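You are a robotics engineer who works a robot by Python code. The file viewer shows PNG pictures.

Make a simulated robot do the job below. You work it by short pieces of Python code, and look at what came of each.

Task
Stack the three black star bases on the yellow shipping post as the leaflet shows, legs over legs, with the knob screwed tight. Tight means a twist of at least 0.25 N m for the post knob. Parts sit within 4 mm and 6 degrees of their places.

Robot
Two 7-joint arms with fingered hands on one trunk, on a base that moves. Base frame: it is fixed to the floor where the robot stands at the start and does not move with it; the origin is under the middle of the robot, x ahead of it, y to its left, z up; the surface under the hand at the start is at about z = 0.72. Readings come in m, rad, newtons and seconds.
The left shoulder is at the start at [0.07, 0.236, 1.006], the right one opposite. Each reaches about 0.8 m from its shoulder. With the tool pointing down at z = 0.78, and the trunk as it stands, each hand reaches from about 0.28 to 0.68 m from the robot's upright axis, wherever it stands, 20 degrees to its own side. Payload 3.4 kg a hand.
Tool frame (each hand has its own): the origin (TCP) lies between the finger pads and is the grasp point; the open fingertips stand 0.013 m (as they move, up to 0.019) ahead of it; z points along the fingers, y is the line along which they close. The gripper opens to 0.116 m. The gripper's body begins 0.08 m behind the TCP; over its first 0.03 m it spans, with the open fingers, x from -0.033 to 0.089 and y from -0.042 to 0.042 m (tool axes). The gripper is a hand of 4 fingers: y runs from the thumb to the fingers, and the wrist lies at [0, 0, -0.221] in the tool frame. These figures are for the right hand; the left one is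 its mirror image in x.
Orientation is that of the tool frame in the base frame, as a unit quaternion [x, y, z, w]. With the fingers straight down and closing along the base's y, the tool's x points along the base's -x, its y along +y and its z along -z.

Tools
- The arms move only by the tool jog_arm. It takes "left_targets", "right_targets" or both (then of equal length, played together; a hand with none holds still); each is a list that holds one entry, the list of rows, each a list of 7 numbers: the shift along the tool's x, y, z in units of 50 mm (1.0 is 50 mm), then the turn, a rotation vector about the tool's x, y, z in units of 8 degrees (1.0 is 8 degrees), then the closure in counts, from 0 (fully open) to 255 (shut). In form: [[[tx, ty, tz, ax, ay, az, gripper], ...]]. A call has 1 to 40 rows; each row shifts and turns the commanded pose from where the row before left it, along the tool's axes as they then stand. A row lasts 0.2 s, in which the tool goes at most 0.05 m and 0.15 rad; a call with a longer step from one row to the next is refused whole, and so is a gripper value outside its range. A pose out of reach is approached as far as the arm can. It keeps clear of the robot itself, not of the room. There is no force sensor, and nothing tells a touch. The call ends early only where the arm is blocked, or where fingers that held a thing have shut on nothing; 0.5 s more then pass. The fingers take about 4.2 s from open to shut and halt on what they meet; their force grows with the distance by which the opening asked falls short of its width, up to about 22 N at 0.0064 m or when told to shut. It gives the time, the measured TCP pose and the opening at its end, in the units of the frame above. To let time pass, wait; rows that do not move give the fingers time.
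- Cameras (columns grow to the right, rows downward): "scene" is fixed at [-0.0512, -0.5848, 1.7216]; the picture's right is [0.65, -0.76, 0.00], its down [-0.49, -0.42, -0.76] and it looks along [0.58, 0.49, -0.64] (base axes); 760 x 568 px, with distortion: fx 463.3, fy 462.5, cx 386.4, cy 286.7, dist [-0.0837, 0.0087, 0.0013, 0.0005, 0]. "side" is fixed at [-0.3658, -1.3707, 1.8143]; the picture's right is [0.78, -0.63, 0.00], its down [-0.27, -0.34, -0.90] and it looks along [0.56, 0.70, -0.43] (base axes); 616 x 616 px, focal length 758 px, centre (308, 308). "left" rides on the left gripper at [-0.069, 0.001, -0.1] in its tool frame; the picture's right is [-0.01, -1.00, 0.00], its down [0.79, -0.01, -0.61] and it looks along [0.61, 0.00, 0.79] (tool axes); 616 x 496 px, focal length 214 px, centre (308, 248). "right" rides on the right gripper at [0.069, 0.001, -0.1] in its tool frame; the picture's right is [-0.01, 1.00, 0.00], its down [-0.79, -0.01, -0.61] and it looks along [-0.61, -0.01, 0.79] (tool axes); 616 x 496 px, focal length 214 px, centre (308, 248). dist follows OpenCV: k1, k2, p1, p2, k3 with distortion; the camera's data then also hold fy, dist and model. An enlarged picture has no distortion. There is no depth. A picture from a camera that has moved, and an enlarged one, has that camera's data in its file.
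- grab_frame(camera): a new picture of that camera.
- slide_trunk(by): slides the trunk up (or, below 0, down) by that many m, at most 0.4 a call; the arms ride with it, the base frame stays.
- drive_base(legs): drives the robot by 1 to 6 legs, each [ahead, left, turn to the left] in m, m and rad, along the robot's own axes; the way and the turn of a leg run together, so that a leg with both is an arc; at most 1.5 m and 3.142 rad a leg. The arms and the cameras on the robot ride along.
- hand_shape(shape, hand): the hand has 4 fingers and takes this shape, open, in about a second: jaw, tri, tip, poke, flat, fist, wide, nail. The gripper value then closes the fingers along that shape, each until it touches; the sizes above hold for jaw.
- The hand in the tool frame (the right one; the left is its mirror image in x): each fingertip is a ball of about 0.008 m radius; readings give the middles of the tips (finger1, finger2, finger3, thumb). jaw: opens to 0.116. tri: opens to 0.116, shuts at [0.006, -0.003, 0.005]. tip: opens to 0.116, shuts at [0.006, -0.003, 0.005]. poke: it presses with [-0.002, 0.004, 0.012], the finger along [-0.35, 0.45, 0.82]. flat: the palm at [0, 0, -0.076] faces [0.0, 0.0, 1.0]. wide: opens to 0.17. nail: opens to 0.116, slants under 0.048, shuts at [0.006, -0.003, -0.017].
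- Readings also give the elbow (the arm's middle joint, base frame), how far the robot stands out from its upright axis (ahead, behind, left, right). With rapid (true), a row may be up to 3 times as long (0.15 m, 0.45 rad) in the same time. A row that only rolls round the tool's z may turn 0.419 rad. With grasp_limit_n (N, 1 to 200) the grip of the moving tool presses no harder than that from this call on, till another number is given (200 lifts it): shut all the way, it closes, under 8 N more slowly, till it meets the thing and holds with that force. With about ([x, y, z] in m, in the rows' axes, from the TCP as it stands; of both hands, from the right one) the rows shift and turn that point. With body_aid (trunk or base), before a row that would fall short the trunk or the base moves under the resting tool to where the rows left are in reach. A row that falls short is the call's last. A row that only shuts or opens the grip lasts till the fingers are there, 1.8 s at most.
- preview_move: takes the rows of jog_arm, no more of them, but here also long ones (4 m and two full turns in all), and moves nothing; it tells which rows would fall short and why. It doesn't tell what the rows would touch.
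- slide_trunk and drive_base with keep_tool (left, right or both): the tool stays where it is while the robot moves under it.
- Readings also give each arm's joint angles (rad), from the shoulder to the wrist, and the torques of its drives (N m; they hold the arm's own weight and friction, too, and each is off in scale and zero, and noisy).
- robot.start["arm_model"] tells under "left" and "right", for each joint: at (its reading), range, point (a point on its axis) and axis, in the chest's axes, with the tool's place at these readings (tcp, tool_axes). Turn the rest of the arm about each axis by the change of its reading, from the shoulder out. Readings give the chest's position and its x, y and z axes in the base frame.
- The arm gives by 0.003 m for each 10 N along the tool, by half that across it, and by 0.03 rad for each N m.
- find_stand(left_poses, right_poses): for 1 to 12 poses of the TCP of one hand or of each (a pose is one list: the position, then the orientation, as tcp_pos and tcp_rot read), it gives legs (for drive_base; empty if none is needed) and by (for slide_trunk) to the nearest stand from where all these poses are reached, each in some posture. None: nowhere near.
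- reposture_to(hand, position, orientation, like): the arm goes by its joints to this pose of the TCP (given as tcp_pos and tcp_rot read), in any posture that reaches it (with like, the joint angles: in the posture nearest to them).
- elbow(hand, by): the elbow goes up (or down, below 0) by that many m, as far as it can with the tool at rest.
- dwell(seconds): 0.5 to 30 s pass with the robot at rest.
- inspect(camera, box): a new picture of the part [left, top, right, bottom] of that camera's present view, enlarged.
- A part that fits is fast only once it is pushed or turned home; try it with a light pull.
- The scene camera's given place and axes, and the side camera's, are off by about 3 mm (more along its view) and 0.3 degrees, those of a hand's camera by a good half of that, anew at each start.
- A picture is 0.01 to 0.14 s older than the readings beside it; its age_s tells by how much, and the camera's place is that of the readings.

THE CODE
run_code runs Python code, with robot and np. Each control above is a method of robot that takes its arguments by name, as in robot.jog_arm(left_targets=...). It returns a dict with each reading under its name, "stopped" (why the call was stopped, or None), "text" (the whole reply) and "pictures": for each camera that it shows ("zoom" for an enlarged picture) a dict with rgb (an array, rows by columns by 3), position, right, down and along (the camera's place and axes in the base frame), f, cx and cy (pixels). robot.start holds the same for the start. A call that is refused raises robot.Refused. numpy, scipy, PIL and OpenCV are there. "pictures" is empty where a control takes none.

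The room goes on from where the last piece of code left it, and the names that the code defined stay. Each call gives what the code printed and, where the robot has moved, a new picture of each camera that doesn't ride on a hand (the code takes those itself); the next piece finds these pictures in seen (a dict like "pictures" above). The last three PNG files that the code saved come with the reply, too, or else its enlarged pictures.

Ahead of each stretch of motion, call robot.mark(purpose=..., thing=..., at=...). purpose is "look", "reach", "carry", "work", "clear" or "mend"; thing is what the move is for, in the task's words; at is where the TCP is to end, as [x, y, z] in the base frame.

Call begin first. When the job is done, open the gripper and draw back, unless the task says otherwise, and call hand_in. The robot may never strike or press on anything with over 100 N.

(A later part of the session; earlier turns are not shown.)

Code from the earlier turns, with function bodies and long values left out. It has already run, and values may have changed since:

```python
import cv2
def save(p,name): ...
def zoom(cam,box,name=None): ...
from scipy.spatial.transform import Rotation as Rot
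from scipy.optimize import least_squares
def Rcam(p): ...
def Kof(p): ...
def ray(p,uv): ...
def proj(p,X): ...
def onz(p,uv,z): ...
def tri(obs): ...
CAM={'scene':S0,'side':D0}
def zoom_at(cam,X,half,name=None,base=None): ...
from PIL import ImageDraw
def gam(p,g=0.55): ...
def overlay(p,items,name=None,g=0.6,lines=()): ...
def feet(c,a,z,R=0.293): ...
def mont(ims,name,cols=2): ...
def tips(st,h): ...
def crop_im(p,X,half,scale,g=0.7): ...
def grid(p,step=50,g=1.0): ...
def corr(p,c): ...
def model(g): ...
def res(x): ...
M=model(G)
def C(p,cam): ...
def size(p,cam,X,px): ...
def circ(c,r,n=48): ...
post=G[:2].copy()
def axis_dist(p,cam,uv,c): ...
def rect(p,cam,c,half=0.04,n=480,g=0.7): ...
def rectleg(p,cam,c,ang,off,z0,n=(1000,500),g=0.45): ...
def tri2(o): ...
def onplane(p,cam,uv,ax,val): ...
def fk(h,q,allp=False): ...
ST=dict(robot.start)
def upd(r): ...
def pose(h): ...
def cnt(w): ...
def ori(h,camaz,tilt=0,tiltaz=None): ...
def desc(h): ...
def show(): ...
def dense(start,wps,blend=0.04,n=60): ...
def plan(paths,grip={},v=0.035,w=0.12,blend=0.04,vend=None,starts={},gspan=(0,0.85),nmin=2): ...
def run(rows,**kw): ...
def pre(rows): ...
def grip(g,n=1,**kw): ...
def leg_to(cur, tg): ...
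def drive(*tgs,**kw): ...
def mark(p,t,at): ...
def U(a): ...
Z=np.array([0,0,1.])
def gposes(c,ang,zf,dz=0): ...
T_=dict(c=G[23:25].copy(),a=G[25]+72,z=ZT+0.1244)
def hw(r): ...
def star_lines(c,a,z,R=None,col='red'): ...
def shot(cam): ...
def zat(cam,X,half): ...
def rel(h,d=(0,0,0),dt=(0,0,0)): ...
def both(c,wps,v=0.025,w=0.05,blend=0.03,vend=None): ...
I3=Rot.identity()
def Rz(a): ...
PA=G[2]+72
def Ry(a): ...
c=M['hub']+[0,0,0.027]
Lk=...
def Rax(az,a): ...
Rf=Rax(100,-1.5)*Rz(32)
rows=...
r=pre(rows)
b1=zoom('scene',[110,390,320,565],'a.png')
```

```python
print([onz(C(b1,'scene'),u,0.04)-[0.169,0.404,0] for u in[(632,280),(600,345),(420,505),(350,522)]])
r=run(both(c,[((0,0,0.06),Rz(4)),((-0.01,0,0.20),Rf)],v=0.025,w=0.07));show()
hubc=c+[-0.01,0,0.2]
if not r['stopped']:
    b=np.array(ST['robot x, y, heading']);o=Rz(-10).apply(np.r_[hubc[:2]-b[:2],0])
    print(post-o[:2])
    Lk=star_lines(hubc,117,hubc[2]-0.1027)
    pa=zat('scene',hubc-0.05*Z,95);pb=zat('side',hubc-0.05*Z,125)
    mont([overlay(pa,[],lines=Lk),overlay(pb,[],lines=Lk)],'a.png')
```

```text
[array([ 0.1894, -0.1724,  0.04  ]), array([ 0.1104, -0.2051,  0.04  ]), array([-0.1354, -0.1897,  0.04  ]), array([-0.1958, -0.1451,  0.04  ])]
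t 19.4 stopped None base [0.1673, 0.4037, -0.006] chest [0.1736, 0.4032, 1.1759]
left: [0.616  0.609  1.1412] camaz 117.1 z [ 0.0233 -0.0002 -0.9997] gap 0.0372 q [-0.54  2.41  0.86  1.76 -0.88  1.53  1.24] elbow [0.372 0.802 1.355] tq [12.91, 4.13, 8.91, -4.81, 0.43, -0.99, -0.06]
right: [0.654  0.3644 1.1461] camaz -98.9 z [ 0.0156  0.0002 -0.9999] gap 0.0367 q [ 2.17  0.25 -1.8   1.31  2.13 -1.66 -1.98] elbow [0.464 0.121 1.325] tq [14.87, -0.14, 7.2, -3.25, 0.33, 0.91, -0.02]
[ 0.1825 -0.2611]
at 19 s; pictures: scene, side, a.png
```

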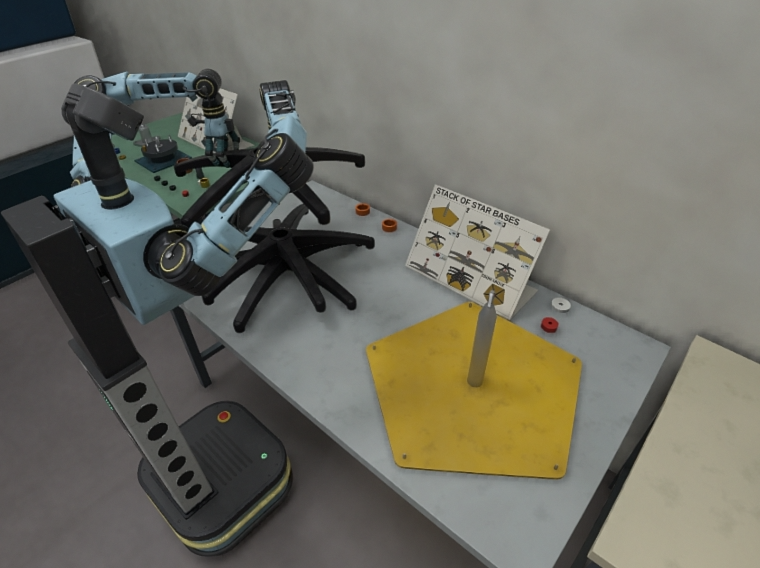

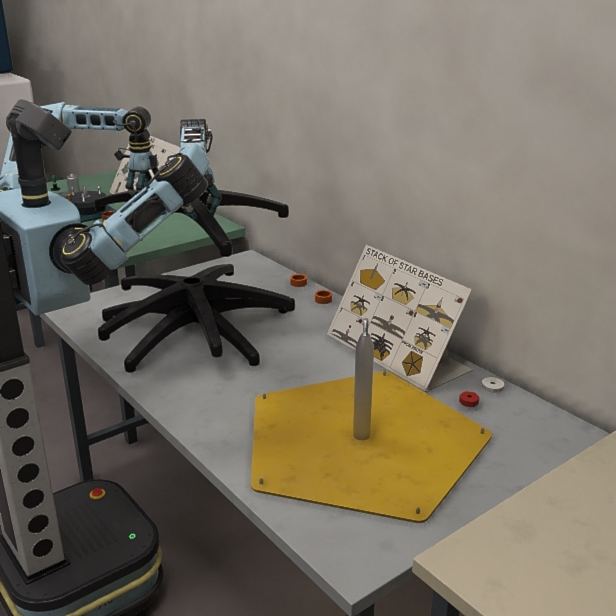

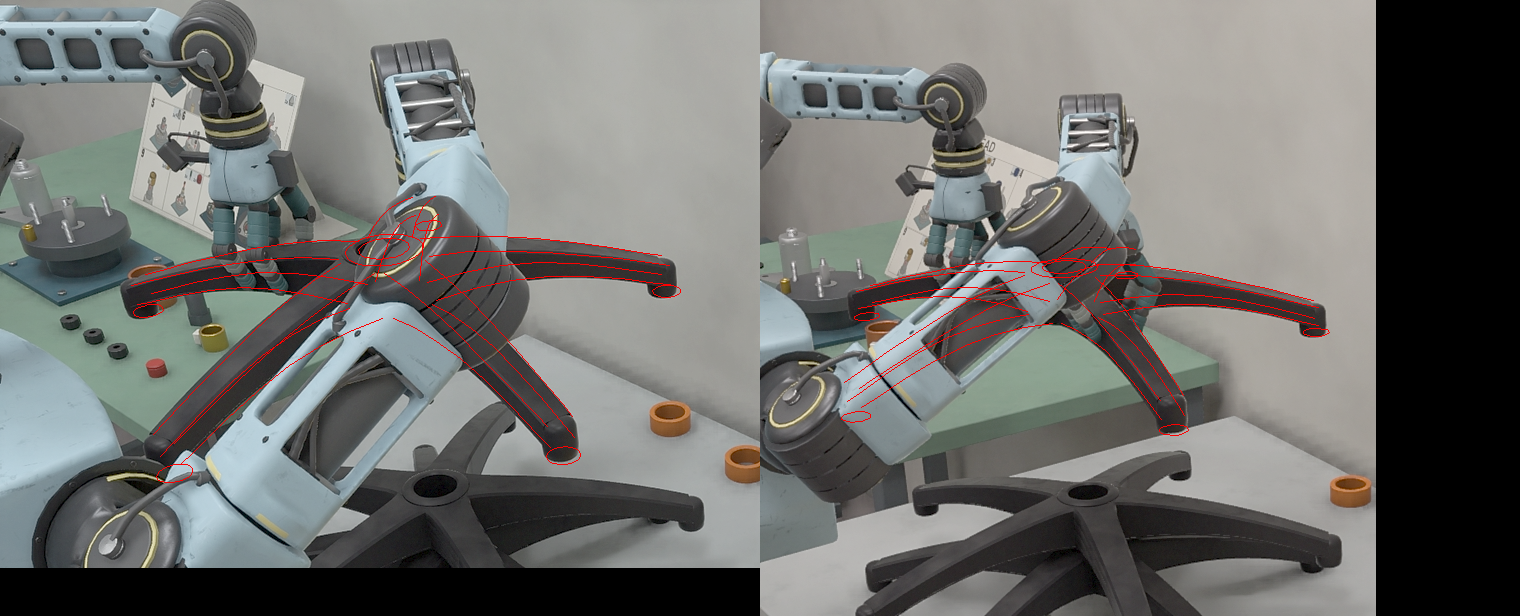

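```python
r=drive((0.186,-0.262,-10.4));show()
print(ST['left_fingertips'],ST['right_fingertips'])
hubc=np.r_[post,hubc[2]]
Lk=star_lines(hubc,PA,hubc[2]-0.1027)
pa=zat('scene',hubc-0.05*Z,135);pb=zat('side',hubc-0.05*Z,165)
mont([overlay(pa,[],lines=Lk),overlay(pb,[],lines=Lk),overlay(shot('left'),[('top',M['top'],'red')]),overlay(shot('right'),[('top',M['top'],'red')])],'a.png')
```

```text
t 23.0 stopped None base [0.1876, -0.2715, -0.178] chest [0.1914, -0.2776, 1.1767]
left: [ 0.6614 -0.1472  1.1433] camaz 107.6 z [ 0.0228  0.0007 -0.9997] gap 0.0371 q [-0.53  2.41  0.86  1.76 -0.88  1.53  1.24] elbow [0.452 0.087 1.354] tq [12.59, 3.37, 8.77, -4.82, 0.33, -0.99, -0.09]
right: [ 0.6578 -0.3957  1.1479] camaz -108.4 z [ 0.0172  0.0001 -0.9999] gap 0.0367 q [ 2.17  0.25 -1.8   1.31  2.13 -1.66 -1.98] elbow [ 0.428 -0.6    1.325] tq [14.48, 0.08, 7.3, -2.68, 0.41, 1.12, 0.03]
[[-0.0192, 0.0245, 0.0046], [0.0187, 0.0275, 0.0037], [0.0191, -0.0281, 0.0051], [-0.0194, -0.0242, 0.0036]] [[0.0191, 0.0243, 0.0037], [-0.0199, 0.0261, 0.0038], [-0.0193, -0.0257, 0.0054], [0.019, -0.0243, 0.0041]]
at 23 s; pictures: scene, side, a.png
```

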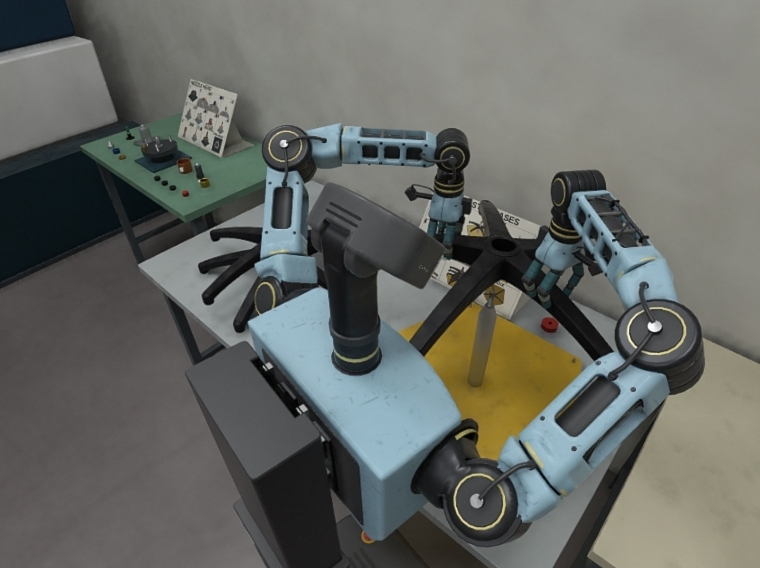

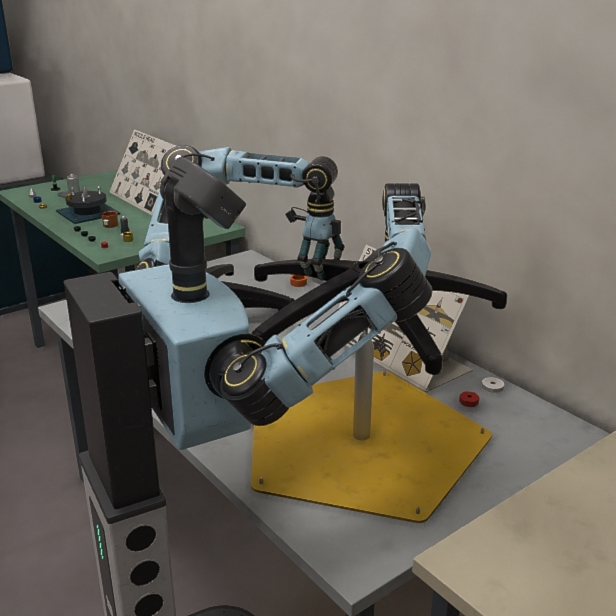

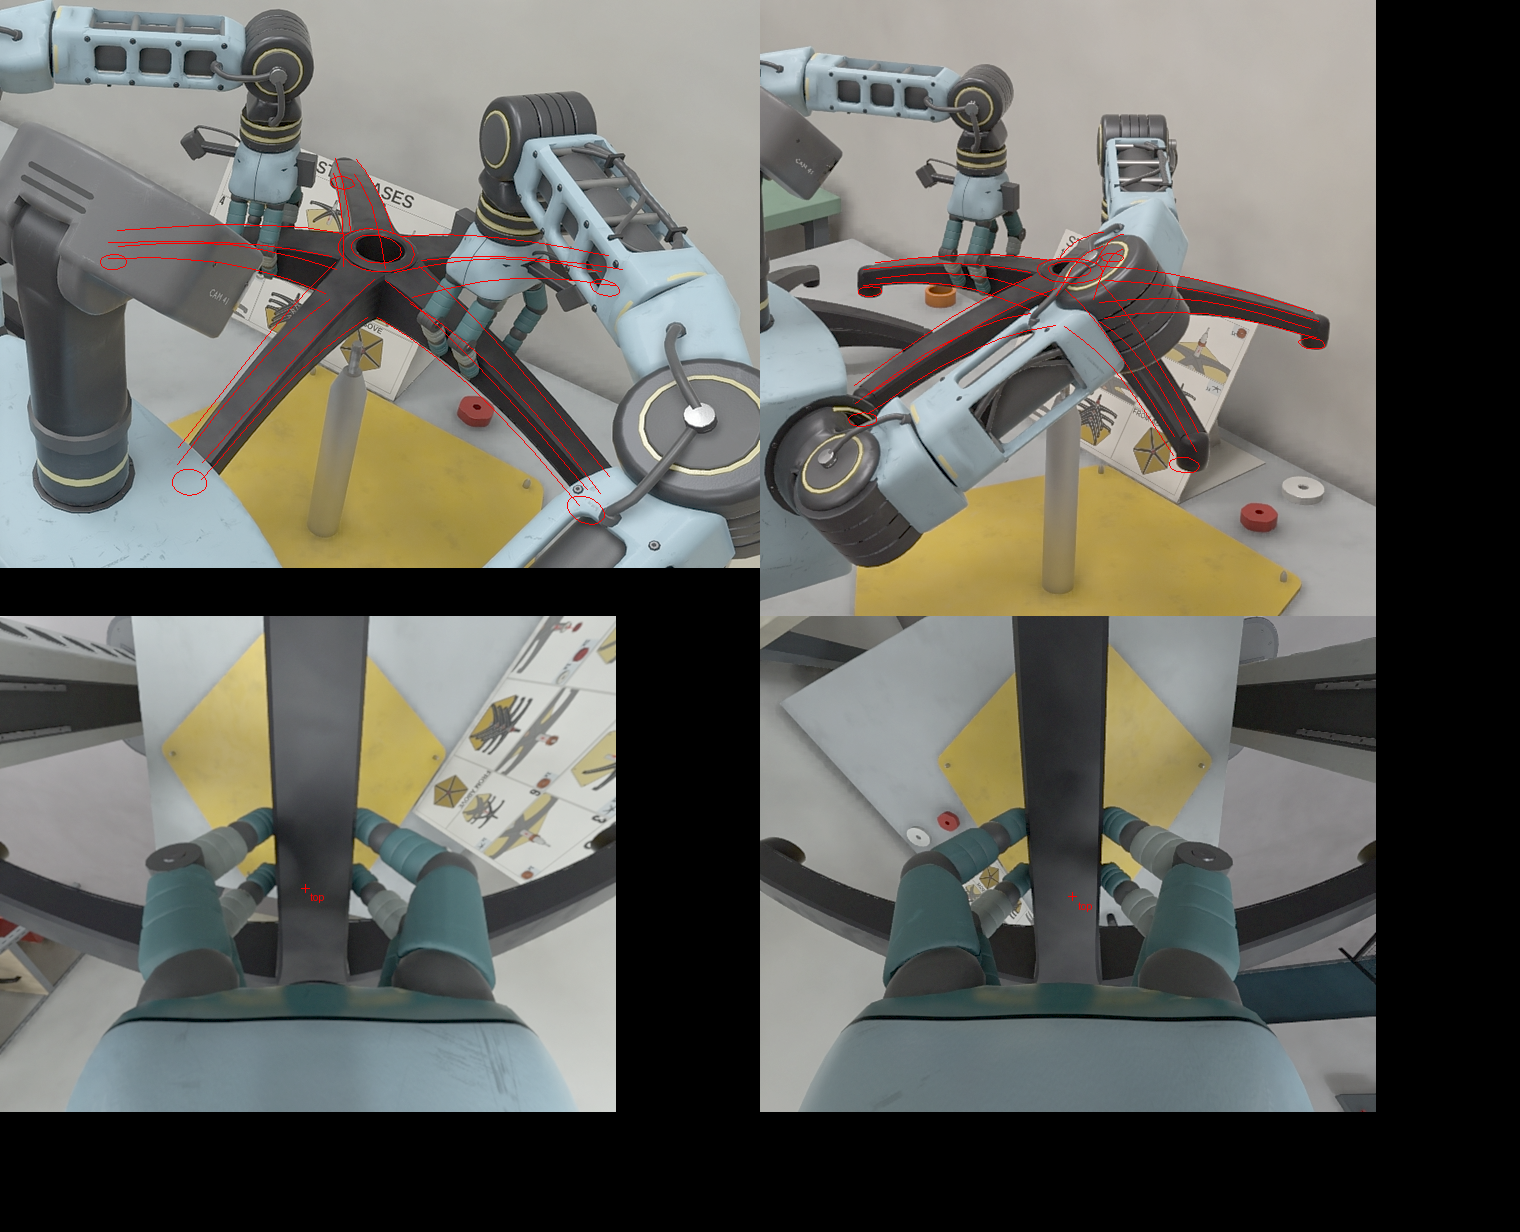

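```python
def sfeat(S):
    """S: hub-top xyz, yaw (deg, left leg), tilt rotvec xy (deg)"""
    R=Rot.from_rotvec(np.radians([S[4],S[5],0]))*Rz(S[3]);f={'h':np.array(S[:3])}
    for i in range(5): f[i]=f['h']+R.apply(0.2969*U(72*i)+(0.0174-0.1027)*Z)
    return f
def slines(S,col='red'):
    Rt=Rot.from_rotvec(np.radians([S[4],S[5],0]));o=np.array(S[:3])-Rt.apply(0.1027*Z)
    return star_lines(o,S[3],o[2],R=Rt,col=col)
def crop_at(cam,X,mm=40,n=360,g=0.55):
    b=C(CAM[cam] if cam in CAM else robot.grab_frame(camera=cam)['pictures'][cam],cam)
    d=(X-b['position'])@b['along'];p=C(zoom_at(cam,np.array(X,float),max(mm*1.25e-3*b['f']/d,25),base=b),cam)
    uv=proj(p,X)[0];hp=mm*1e-3*p['f']/d;s=n/(2*hp)
    A=np.array([[s,0,n/2-s*uv[0]+0.5*(s-1)],[0,s,n/2-s*uv[1]+0.5*(s-1)]])
    q=dict(p);q['rgb']=cv2.warpAffine(gam(p,g),A,(n,n),flags=cv2.INTER_CUBIC);q['f']=p['f']*s;q['cx']=(p['cx']-uv[0])*s+n/2;q['cy']=(p['cy']-uv[1])*s+n/2
    return q
def tag(q,lab,lines=()):
    im=overlay(q,[],g=1,lines=lines);d=ImageDraw.Draw(im);n=im.size[0];d.text((3,3),lab,fill='red')
    for u in range(0,n,30):
        for v in range(0,n,30): d.point([(u,v),(u+1,v),(u,v+1),(u-1,v),(u,v-1)],fill='lime')
    d.line([n/2-5,n/2,n/2+5,n/2],fill='red');d.line([n/2,n/2-5,n/2,n/2+5],fill='red');return im
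def scrops(S,sel,name='a.png'):
    f=sfeat(S);Q={(c,k):crop_at(c,f[k],45 if k=='h' else 36) for c,k in sel}
    mont([tag(q,str(k),slines(S)[-2:] if k[1]=='h' else [slines(S)[5*k[1]+4]]) for k,q in Q.items()],name,cols=3);return Q
def sfit(S,Q,picks,sig=(0.01,0.01,0.004,3,2,2)):
    def f(x):
        F=sfeat(x);r=[]
        for k,uv in picks.items():
            q=Q[k];d=(F[k[1]]-q['position'])@q['along'];r+=list((proj(q,F[k[1]])[0]-uv)*d/q['f']*1000/(0.4 if k[1]=='h' else 0.8))
        return np.r_[r,(x-S)/np.array(sig)]
    s=least_squares(f,S,x_scale='jac');print('fit',s.x,'\nsd',np.sqrt(np.diag(np.linalg.inv(s.jac.T@s.jac))),'\nres',s.fun.round(1));return s.x
S=np.r_[0.699,-0.268,hubc[2],107.6,0,0]
Q=scrops(S,[('scene','h'),('scene',4),('side','h'),('side',0),('side',2),('side',3)])
```

```text
at 23 s; pictures: a.png
```

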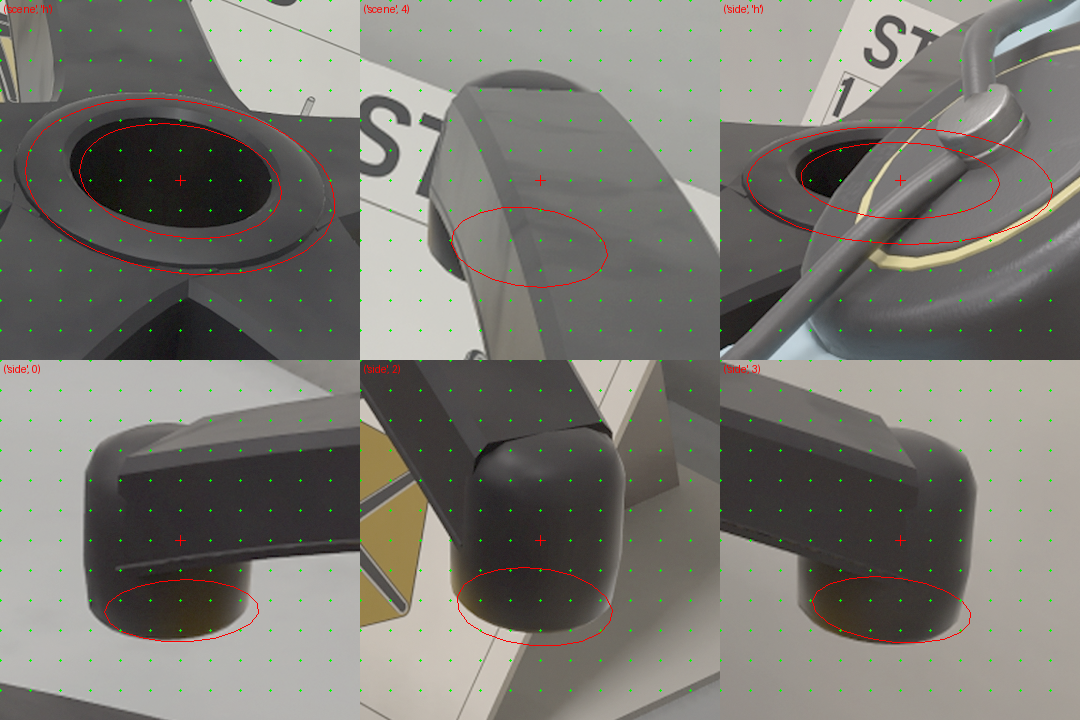

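```python
S=sfit(S,Q,{('scene','h'):(171,172.5),('scene',4):(158,175),('side','h'):(171.5,174),('side',0):(167.5,171.5),('side',2):(178,169),('side',3):(166.5,175.5)})
print(post,PA)
```

```text
fit [  0.6992  -0.2651   1.1768 107.9145   0.0546   0.2391] 
sd [0.0009 0.0007 0.0006 0.1019 0.1088 0.1295] 
res [-0.2  0.3  0.1  0.1  0.8 -0.2 -0.5  0.1 -0.5  0.1 -0.3 -0.4  0.   0.3  0.2  0.1  0.   0.1]
[ 0.6982 -0.2612] 107.02013538929859
at 23 s; pictures: none, as the robot has not moved
```

```python
def s_to(S,zs,yaw=None,xy=None,**kw):
    xy=post if xy is None else xy;yaw=PA if yaw is None else yaw
    R=Rz(yaw-S[3])*Rot.from_rotvec(np.radians([S[4],S[5],0])).inv()
    return both(S[:3],[(np.r_[xy,z]-S[:3],R) for z in zs],**kw),np.r_[xy,zs[-1],yaw,0,0]
rows,S2=s_to(S,[1.135,1.045],v=0.02);r=pre(rows)
if 'every row' in r['text']:
    run(rows);S=S2;show()
    Q=scrops(S,[('scene','h'),('scene',4),('side',1),('side',0),('side',2),('side',3)])
```

```text
9 rows: every row is in reach
left fingertips at the last pose, as now bent (base frame): [[0.635, -0.13, 1.005], [0.643, -0.167, 1.005], [0.696, -0.151, 1.006], [0.682, -0.116, 1.006]]
right fingertips at the last pose, as now bent (base frame): [[0.627, -0.397, 1.01], [0.638, -0.361, 1.01], [0.687, -0.378, 1.011], [0.674, -0.413, 1.011]]
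t 25.4 stopped None base [0.1903, -0.2715, -0.178] chest [0.1919, -0.2732, 1.1743]
left: [ 0.6624 -0.1398  1.008 ] camaz 106.8 z [ 0.0236 -0.0051 -0.9997] gap 0.0371 q [-0.7   2.37  0.71  1.96 -1.09  1.21  1.31] elbow [0.474 0.093 1.321] tq [12.58, 3.79, 8.84, -3.46, 0.01, -0.92, -0.03]
right: [ 0.6551 -0.3876  1.0151] camaz -109.1 z [ 0.0195 -0.0033 -0.9998] gap 0.0367 q [ 2.    0.3  -1.92  1.53  1.98 -1.38 -1.86] elbow [ 0.448 -0.617  1.283] tq [14.21, 0.59, 7.9, -2.05, -0.02, 0.82, 0.03]
at 25 s; pictures: scene, side, a.png
```

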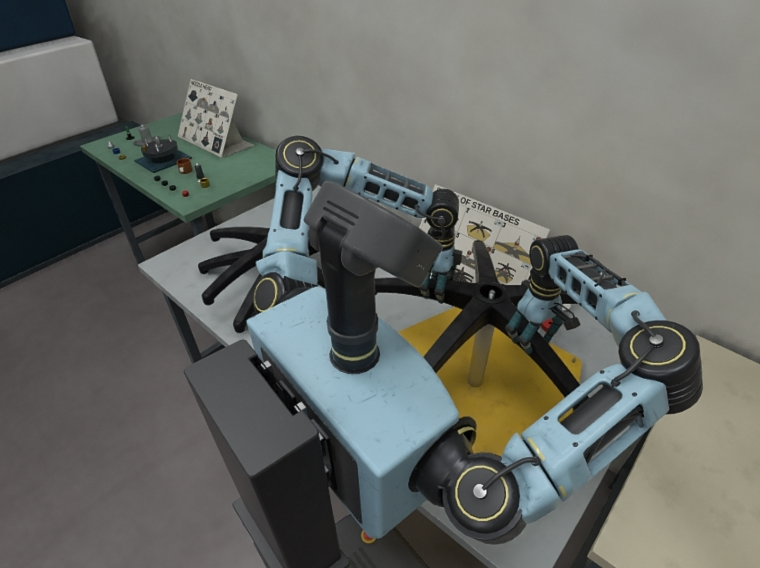

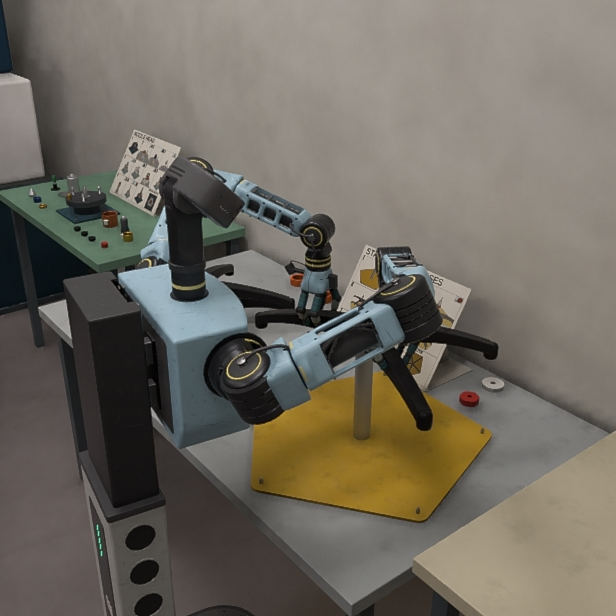

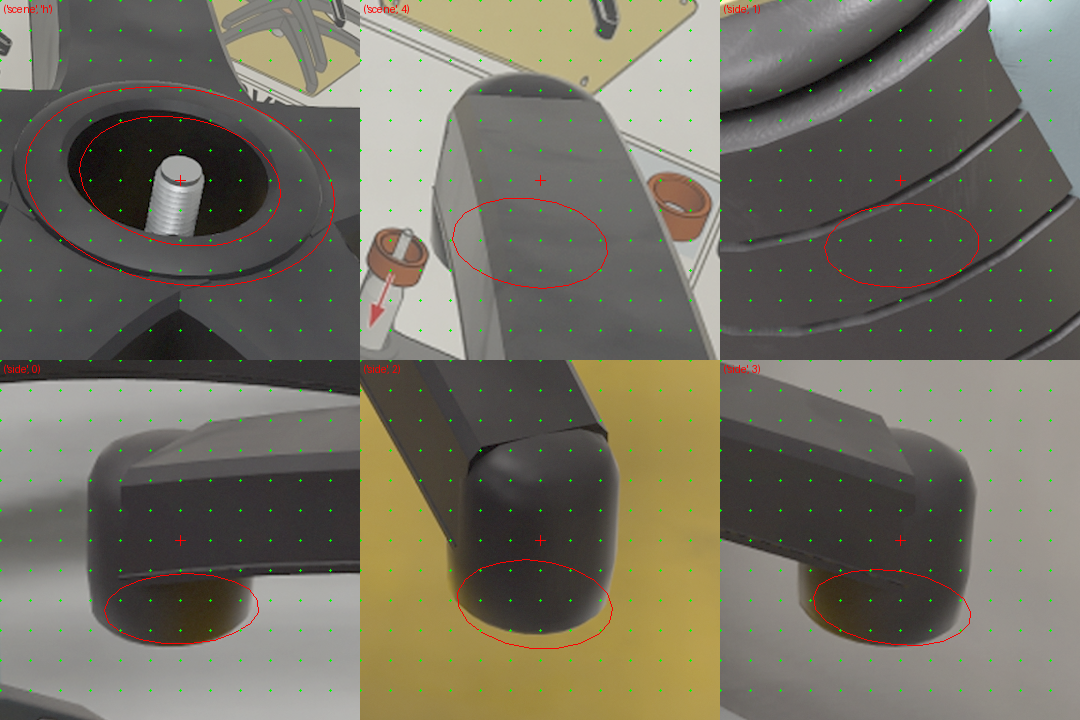

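```python
S=sfit(S,Q,{('scene','h'):(168,173),('scene',4):(160,177),('side',0):(170,178),('side',2):(173,171),('side',3):(167,177.5)})
rows,S2=s_to(S,[1.037,0.975],v=0.015,blend=0.004);r=pre(rows)
if 'every row' in r['text']:
    run(rows);S=S2;show()
    Q=scrops(S,[('scene','h'),('scene',4),('side',1),('side',0),('side',2),('side',3)])
```

```text
fit [  0.6998  -0.257    1.0438 107.1883  -0.0263   0.194 ] 
sd [0.0011 0.0007 0.001  0.1029 0.119  0.1394] 
res [ 0.1  0.2  0.   0.2  0.2 -0.2  0.  -0.1 -0.3 -0.3  0.2  0.4 -0.3  0.1 -0.   0.1]
7 rows: every row is in reach
left fingertips at the last pose, as now bent (base frame): [[0.634, -0.133, 0.936], [0.642, -0.17, 0.936], [0.695, -0.155, 0.937], [0.681, -0.119, 0.937]]
right fingertips at the last pose, as now bent (base frame): [[0.626, -0.401, 0.941], [0.637, -0.365, 0.941], [0.686, -0.382, 0.942], [0.672, -0.418, 0.942]]
t 27.2 stopped None base [0.1903, -0.2715, -0.178] chest [0.1909, -0.2722, 1.1749]
left: [ 0.6637 -0.1431  0.9405] camaz 106.5 z [ 0.0292 -0.0043 -0.9996] gap 0.037 q [-0.84  2.41  0.66  1.98 -1.22  1.05  1.38] elbow [0.501 0.084 1.303] tq [14.11, 3.29, 9.18, -2.43, 0.1, -0.78, -0.16]
right: [ 0.6554 -0.392   0.9445] camaz -109.4 z [ 0.0246 -0.0071 -0.9997] gap 0.0369 q [ 1.91  0.29 -2.    1.57  1.88 -1.24 -1.82] elbow [ 0.457 -0.616  1.253] tq [14.62, 0.03, 7.7, -2.07, -0.2, 0.89, 0.04]
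at 27 s; pictures: scene, side, a.png
```

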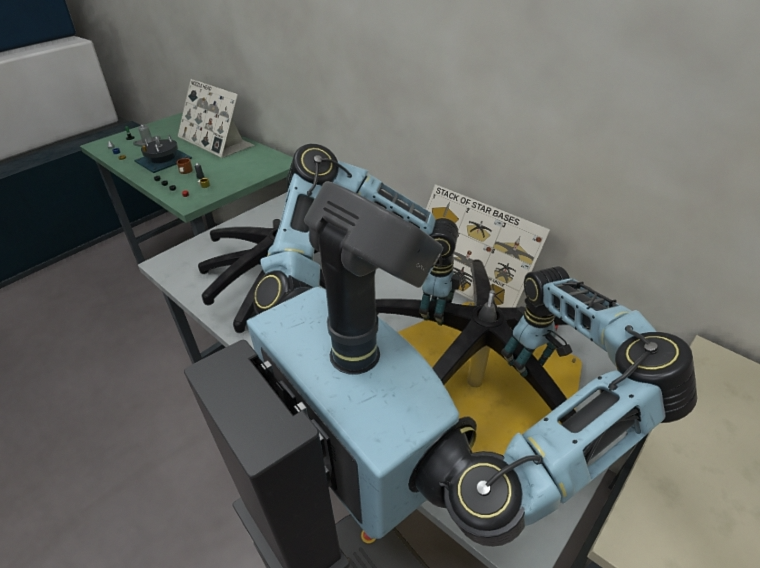

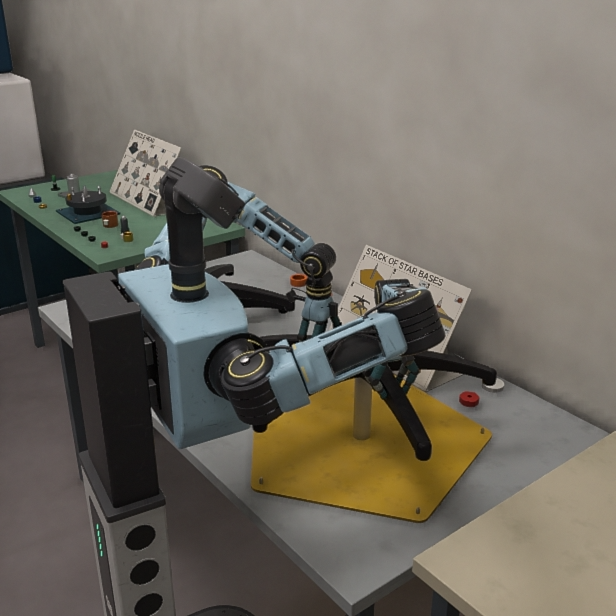

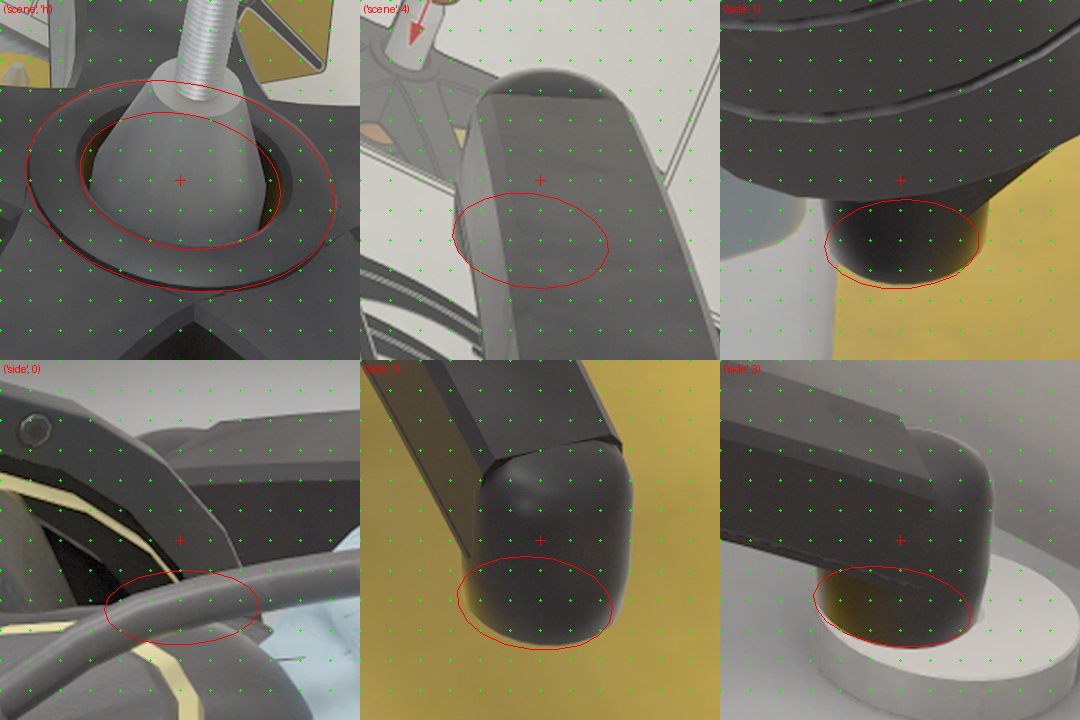

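```python
upd(robot.slide_trunk(by=-0.12));show();S=S+[0,0,-0.12,0,0,0]
Q=scrops(S,[('scene','h'),('scene',4),('side',1),('scene',3),('side',2),('side',3)])
```

```text
t 29.3 stopped None base [0.1903, -0.2715, -0.178] chest [0.1908, -0.2725, 1.0549]
left: [ 0.6636 -0.1445  0.8216] camaz 106.4 z [ 0.0288 -0.0016 -0.9996] gap 0.0365 q [-0.84  2.41  0.66  1.98 -1.22  1.05  1.38] elbow [0.498 0.083 1.18 ] tq [13.2, 3.31, 9.16, -2.85, 0.06, -0.95, -0.13]
right: [ 0.654  -0.3917  0.826 ] camaz -109.4 z [ 0.0251 -0.0043 -0.9997] gap 0.0369 q [ 1.91  0.29 -2.    1.57  1.88 -1.25 -1.82] elbow [ 0.455 -0.616  1.13 ] tq [14.27, -0.53, 7.55, -2.09, -0.2, 0.95, 0.0]
at 29 s; pictures: scene, side, a.png
```

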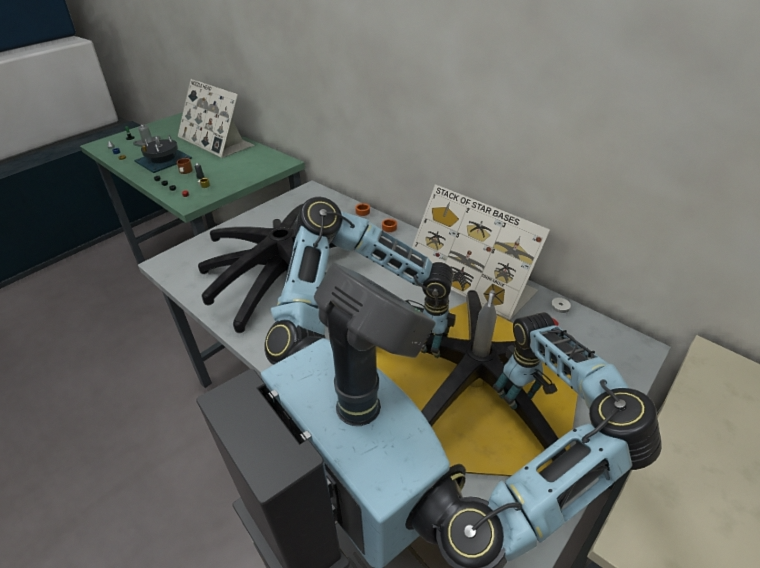

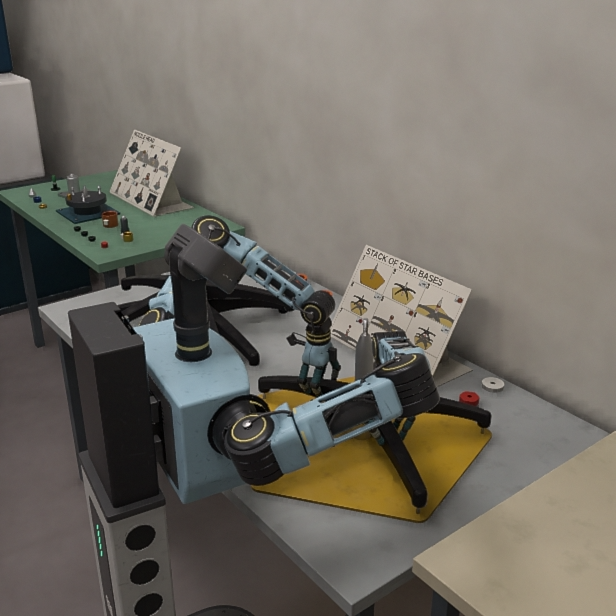

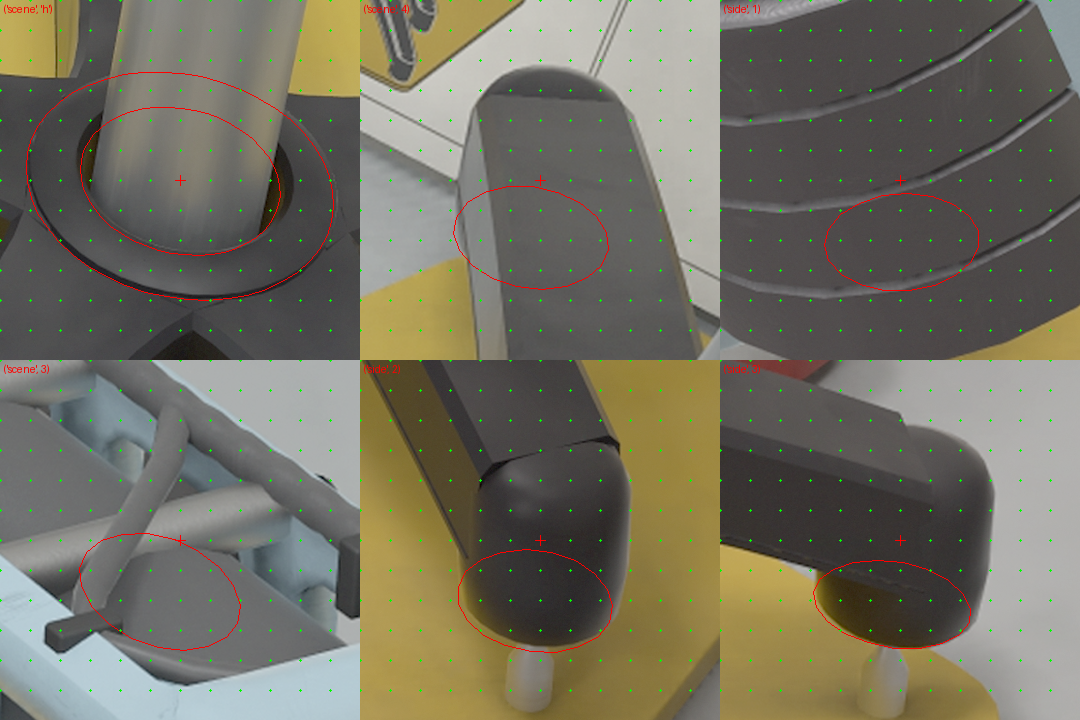

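```python
rows=both(S[:3],[((-0.0006,0.0008,-0.006),I3),((-0.0006,0.0008,-0.027),I3)],v=0.006,blend=0.002);r=pre(rows)
if 'every row' in r['text']:
    run(rows);show();S=np.r_[post,0.8313,PA,0,0]
    Q=scrops(S,[('scene','h'),('scene',4),('side',1),('side',0),('side',2),('side',3)])
```

```text
7 rows: every row is in reach
left fingertips at the last pose, as now bent (base frame): [[0.634, -0.133, 0.789], [0.643, -0.17, 0.789], [0.695, -0.154, 0.79], [0.682, -0.118, 0.791]]
right fingertips at the last pose, as now bent (base frame): [[0.626, -0.4, 0.793], [0.637, -0.364, 0.793], [0.686, -0.381, 0.794], [0.672, -0.417, 0.795]]
t 31.2 stopped None base [0.1903, -0.2715, -0.178] chest [0.1901, -0.2721, 1.0552]
left: [ 0.6612 -0.1424  0.7968] camaz 106.4 z [ 0.0344 -0.0008 -0.9994] gap 0.0365 q [-0.89  2.43  0.63  1.97 -1.26  0.98  1.4 ] elbow [0.511 0.077 1.176] tq [10.89, 3.28, 7.41, -1.57, 0.35, -0.8, -0.21]
right: [ 0.6546 -0.3899  0.7993] camaz -109.4 z [ 0.0279 -0.0048 -0.9996] gap 0.0369 q [ 1.86  0.28 -2.02  1.56  1.84 -1.21 -1.81] elbow [ 0.459 -0.615  1.118] tq [12.94, -1.04, 6.52, -1.4, -0.02, 0.76, 0.01]
at 31 s; pictures: scene, side, a.png
```

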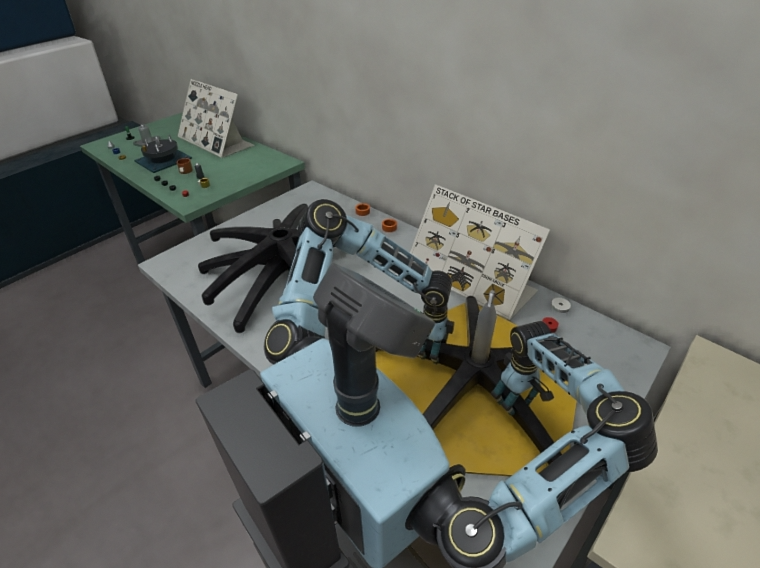

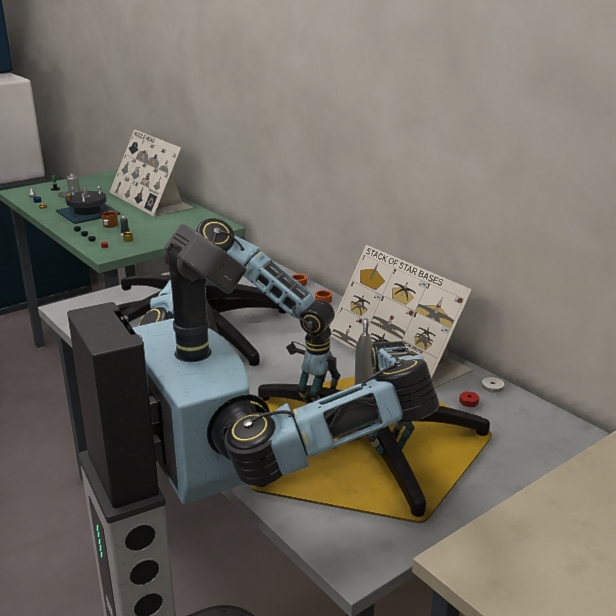

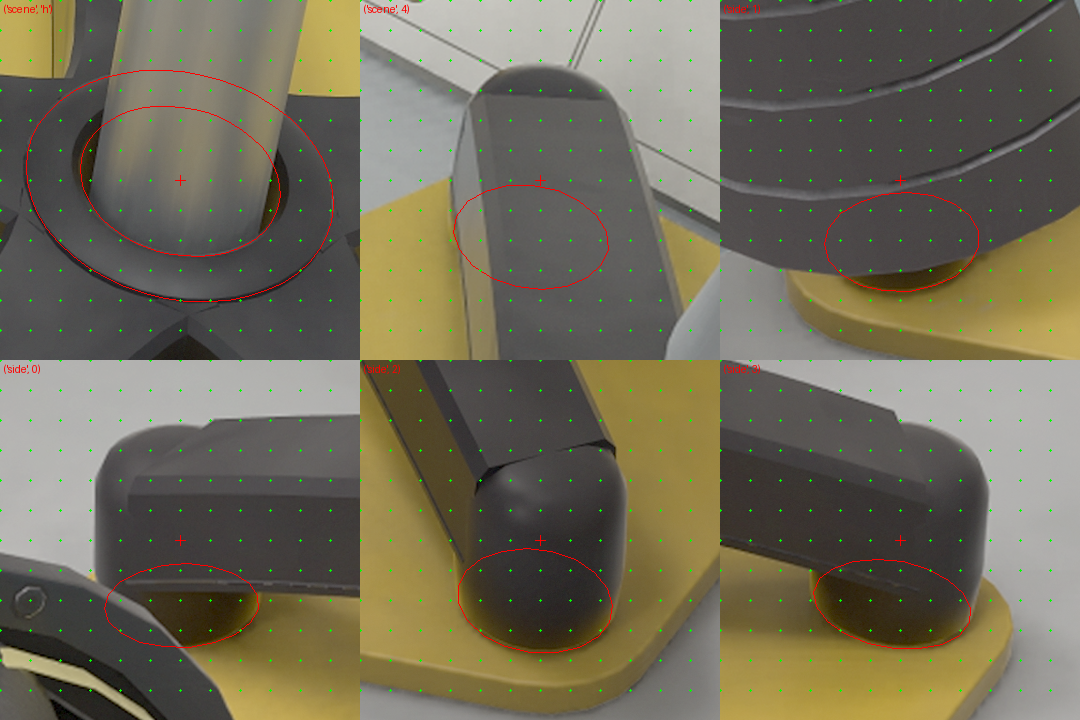

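```python
mark('clear','first black star base',pose('right')[0]+0.07*Z)
grip({'left':cnt(0.058),'right':cnt(0.058)});print(ST['t'],ST['left_finger_gap'],ST['right_finger_gap'])
rows=plan({'left':[rel('left',(0,0,0.07)),(np.array([0.64,-0.10,0.96]),ori('left',107))],'right':[rel('right',(0,0,0.07)),(np.array([0.755,-0.55,0.89]),ori('right',214))]},grip={'left':cnt(0.07),'right':cnt(0.066)})
r=pre(rows)
if 'every row' in r['text']:
    run(rows);show()
    Q=scrops(S,[('scene','h'),('scene',4),('side',1),('side',0),('side',2),('side',3)])
```

```text
33.2 0.0582 0.0581
10 rows: every row is in reach
left fingertips at the last pose, as now bent (base frame): [[0.599, -0.094, 0.956], [0.61, -0.13, 0.955], [0.682, -0.108, 0.955], [0.67, -0.072, 0.956]]
right fingertips at the last pose, as now bent (base frame): [[0.719, -0.53, 0.886], [0.75, -0.509, 0.886], [0.792, -0.57, 0.885], [0.76, -0.591, 0.885]]
t 35.7 stopped None base [0.1903, -0.2715, -0.178] chest [0.1896, -0.273, 1.0549]
left: [ 0.6407 -0.1007  0.9609] camaz 106.6 z [ 0.0044 -0.0008 -1.    ] gap 0.0695 q [-0.5   2.23  0.72  1.98 -1.01  1.44  1.23] elbow [0.436 0.129 1.205] tq [7.79, 4.8, 5.46, -3.1, -0.02, 0.1, -0.11]
right: [ 0.7544 -0.5505  0.8883] camaz -146.3 z [ 0.0032  0.0031 -1.    ] gap 0.065 q [ 1.87  0.34 -2.    0.94  1.99 -1.48 -1.82] elbow [ 0.456 -0.629  1.124] tq [14.42, 0.11, 3.11, -1.59, -0.16, 0.1, -0.04]
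at 36 s; pictures: scene, side, a.png
```

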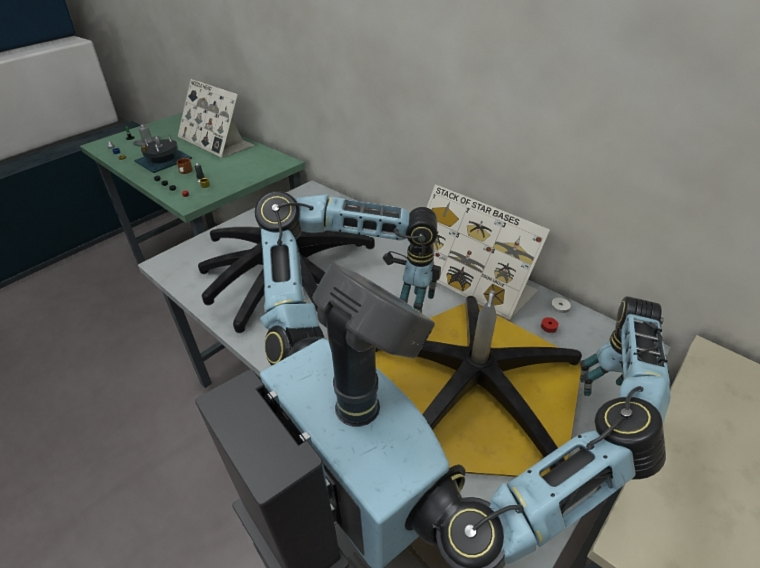

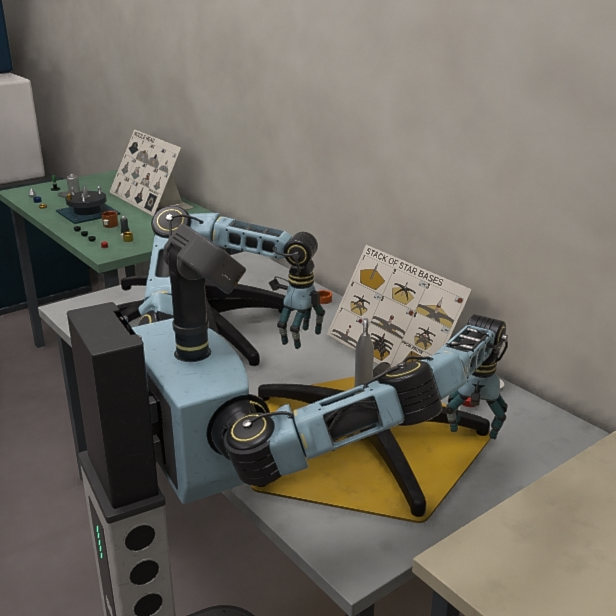

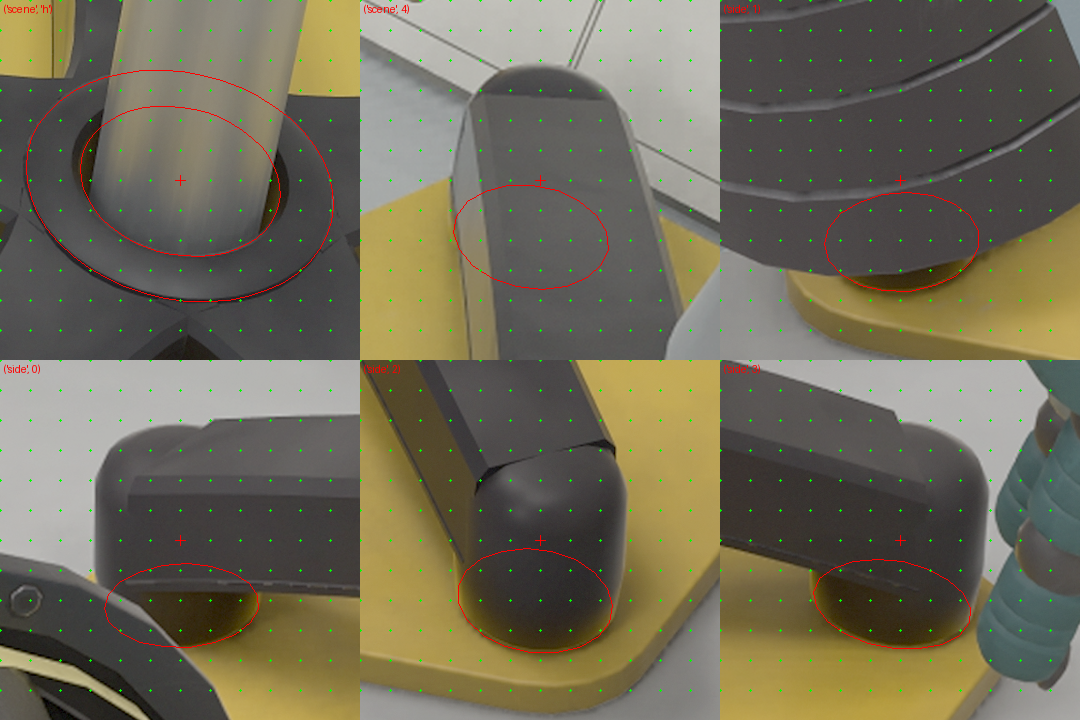

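```python
mark('reach','post knob',[M['knob'][0],M['knob'][1],0.739])
r=drive((0.312,-0.225,30),keep_tool='right');show()
pr=shot('right');overlay(pr,[(k,M[k],'lime') for k in('knob','washer')],'a.png')
```

```text
t 41.8 stopped None base [0.3052, -0.2276, 0.51] chest [0.3067, -0.2289, 1.0548]
left: [0.5452 0.1922 0.9604] camaz 146.0 z [ 0.0018  0.0057 -1.    ] gap 0.0695 q [-0.5   2.23  0.72  1.97 -1.01  1.44  1.23] elbow [0.246 0.242 1.207] tq [7.97, 4.76, 5.47, -3.14, -0.03, 0.01, -0.12]
right: [ 0.7495 -0.5577  0.8888] camaz -146.9 z [ 0.005  -0.0027 -1.    ] gap 0.065 q [ 2.12  2.22 -1.68  2.21  1.49 -2.02 -1.65] elbow [ 0.489 -0.664  0.982] tq [-0.64, -5.48, 3.87, 0.7, -0.13, 0.05, -0.03]
at 42 s; pictures: scene, side, a.png
```

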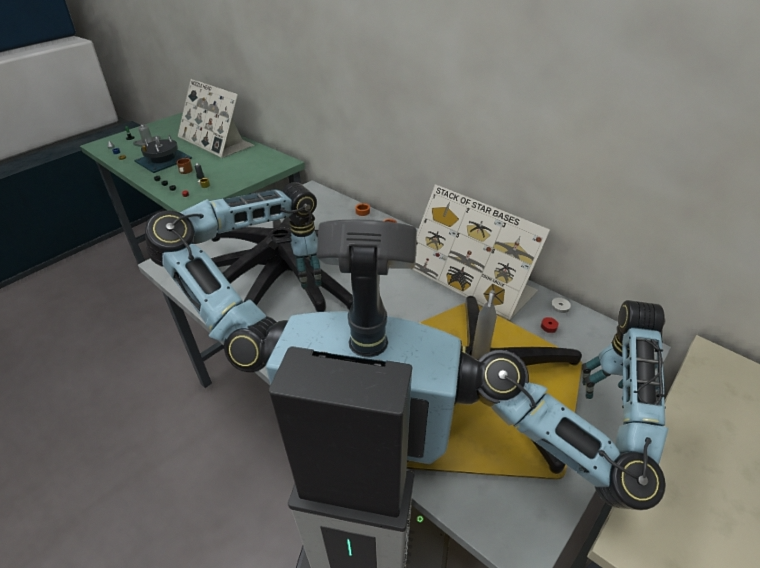

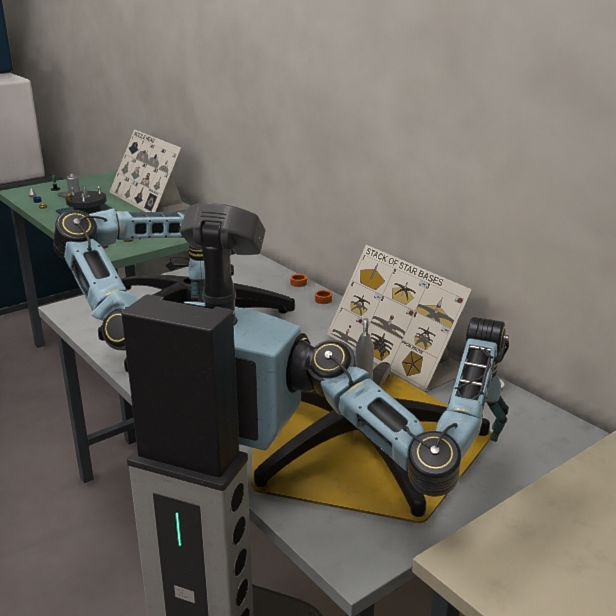

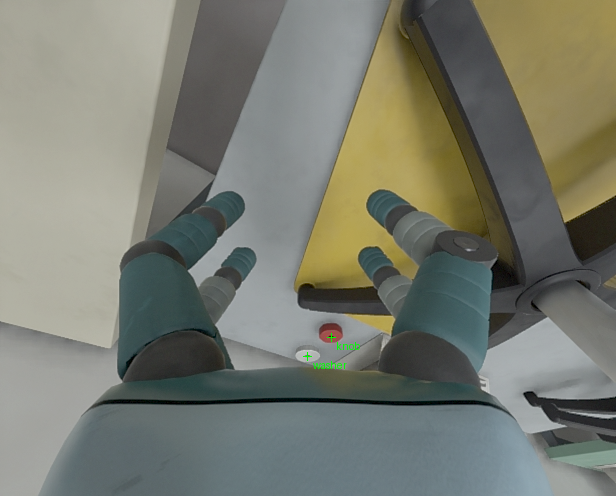

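```python
def go(paths,**kw):
    lim=kw.pop('lim',None);rows=plan(paths,**kw);r=robot.preview_move(**{k:[v[0][:40]] for k,v in rows.items()})
    if 'every row' not in r['text']: print('NOT RUN:',r['text'].split('\n')[0]);return False
    r=run(rows,**({'grasp_limit_n':lim} if lim else {}));return not r['stopped']
def V(*a): return np.array(a,float)
kx=M['knob'][:2]
ok=go({'right':[(V(0.99,-0.35,0.87),ori('right',214)),(np.r_[kx,0.775],ori('right',214))]},blend=0.06);show()
def hz(box=(190,130,430,323),h='right'): return C(zoom(h,list(box)),h)
def tipmarks(h='right'): return [(str(i),X,'red') for i,X in enumerate(tips(ST,h))]
pk=hz();Lk=[(circ(M['knob'],0.0255),'lime'),(circ(M['knob'],0.006),'lime')]
mont([overlay(p,tipmarks(),lines=Lk,g=0.8) for p in (pk,zat('scene',M['knob']+0.02*Z,35),zat('side',M['knob']+0.02*Z,35))],'a.png')
```

```text
t 45.9 stopped None base [0.3051, -0.2276, 0.51] chest [0.308, -0.2264, 1.057]
left: [0.5449 0.1925 0.9604] camaz 146.0 z [ 0.0037  0.0052 -1.    ] gap 0.0695 q [-0.5   2.23  0.72  1.98 -1.01  1.44  1.23] elbow [0.246 0.243 1.205] tq [8.26, 4.35, 5.45, -2.98, -0.04, 0.02, -0.09]
right: [ 1.0226 -0.3224  0.7746] camaz -145.9 z [-0.0006  0.0019 -1.    ] gap 0.065 q [ 1.52  0.83 -1.69  0.89  1.65 -1.42 -1.6 ] elbow [ 0.748 -0.458  1.04 ] tq [12.72, 0.66, 3.55, 0.2, -0.11, 0.05, -0.03]
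at 46 s; pictures: scene, side, a.png
```

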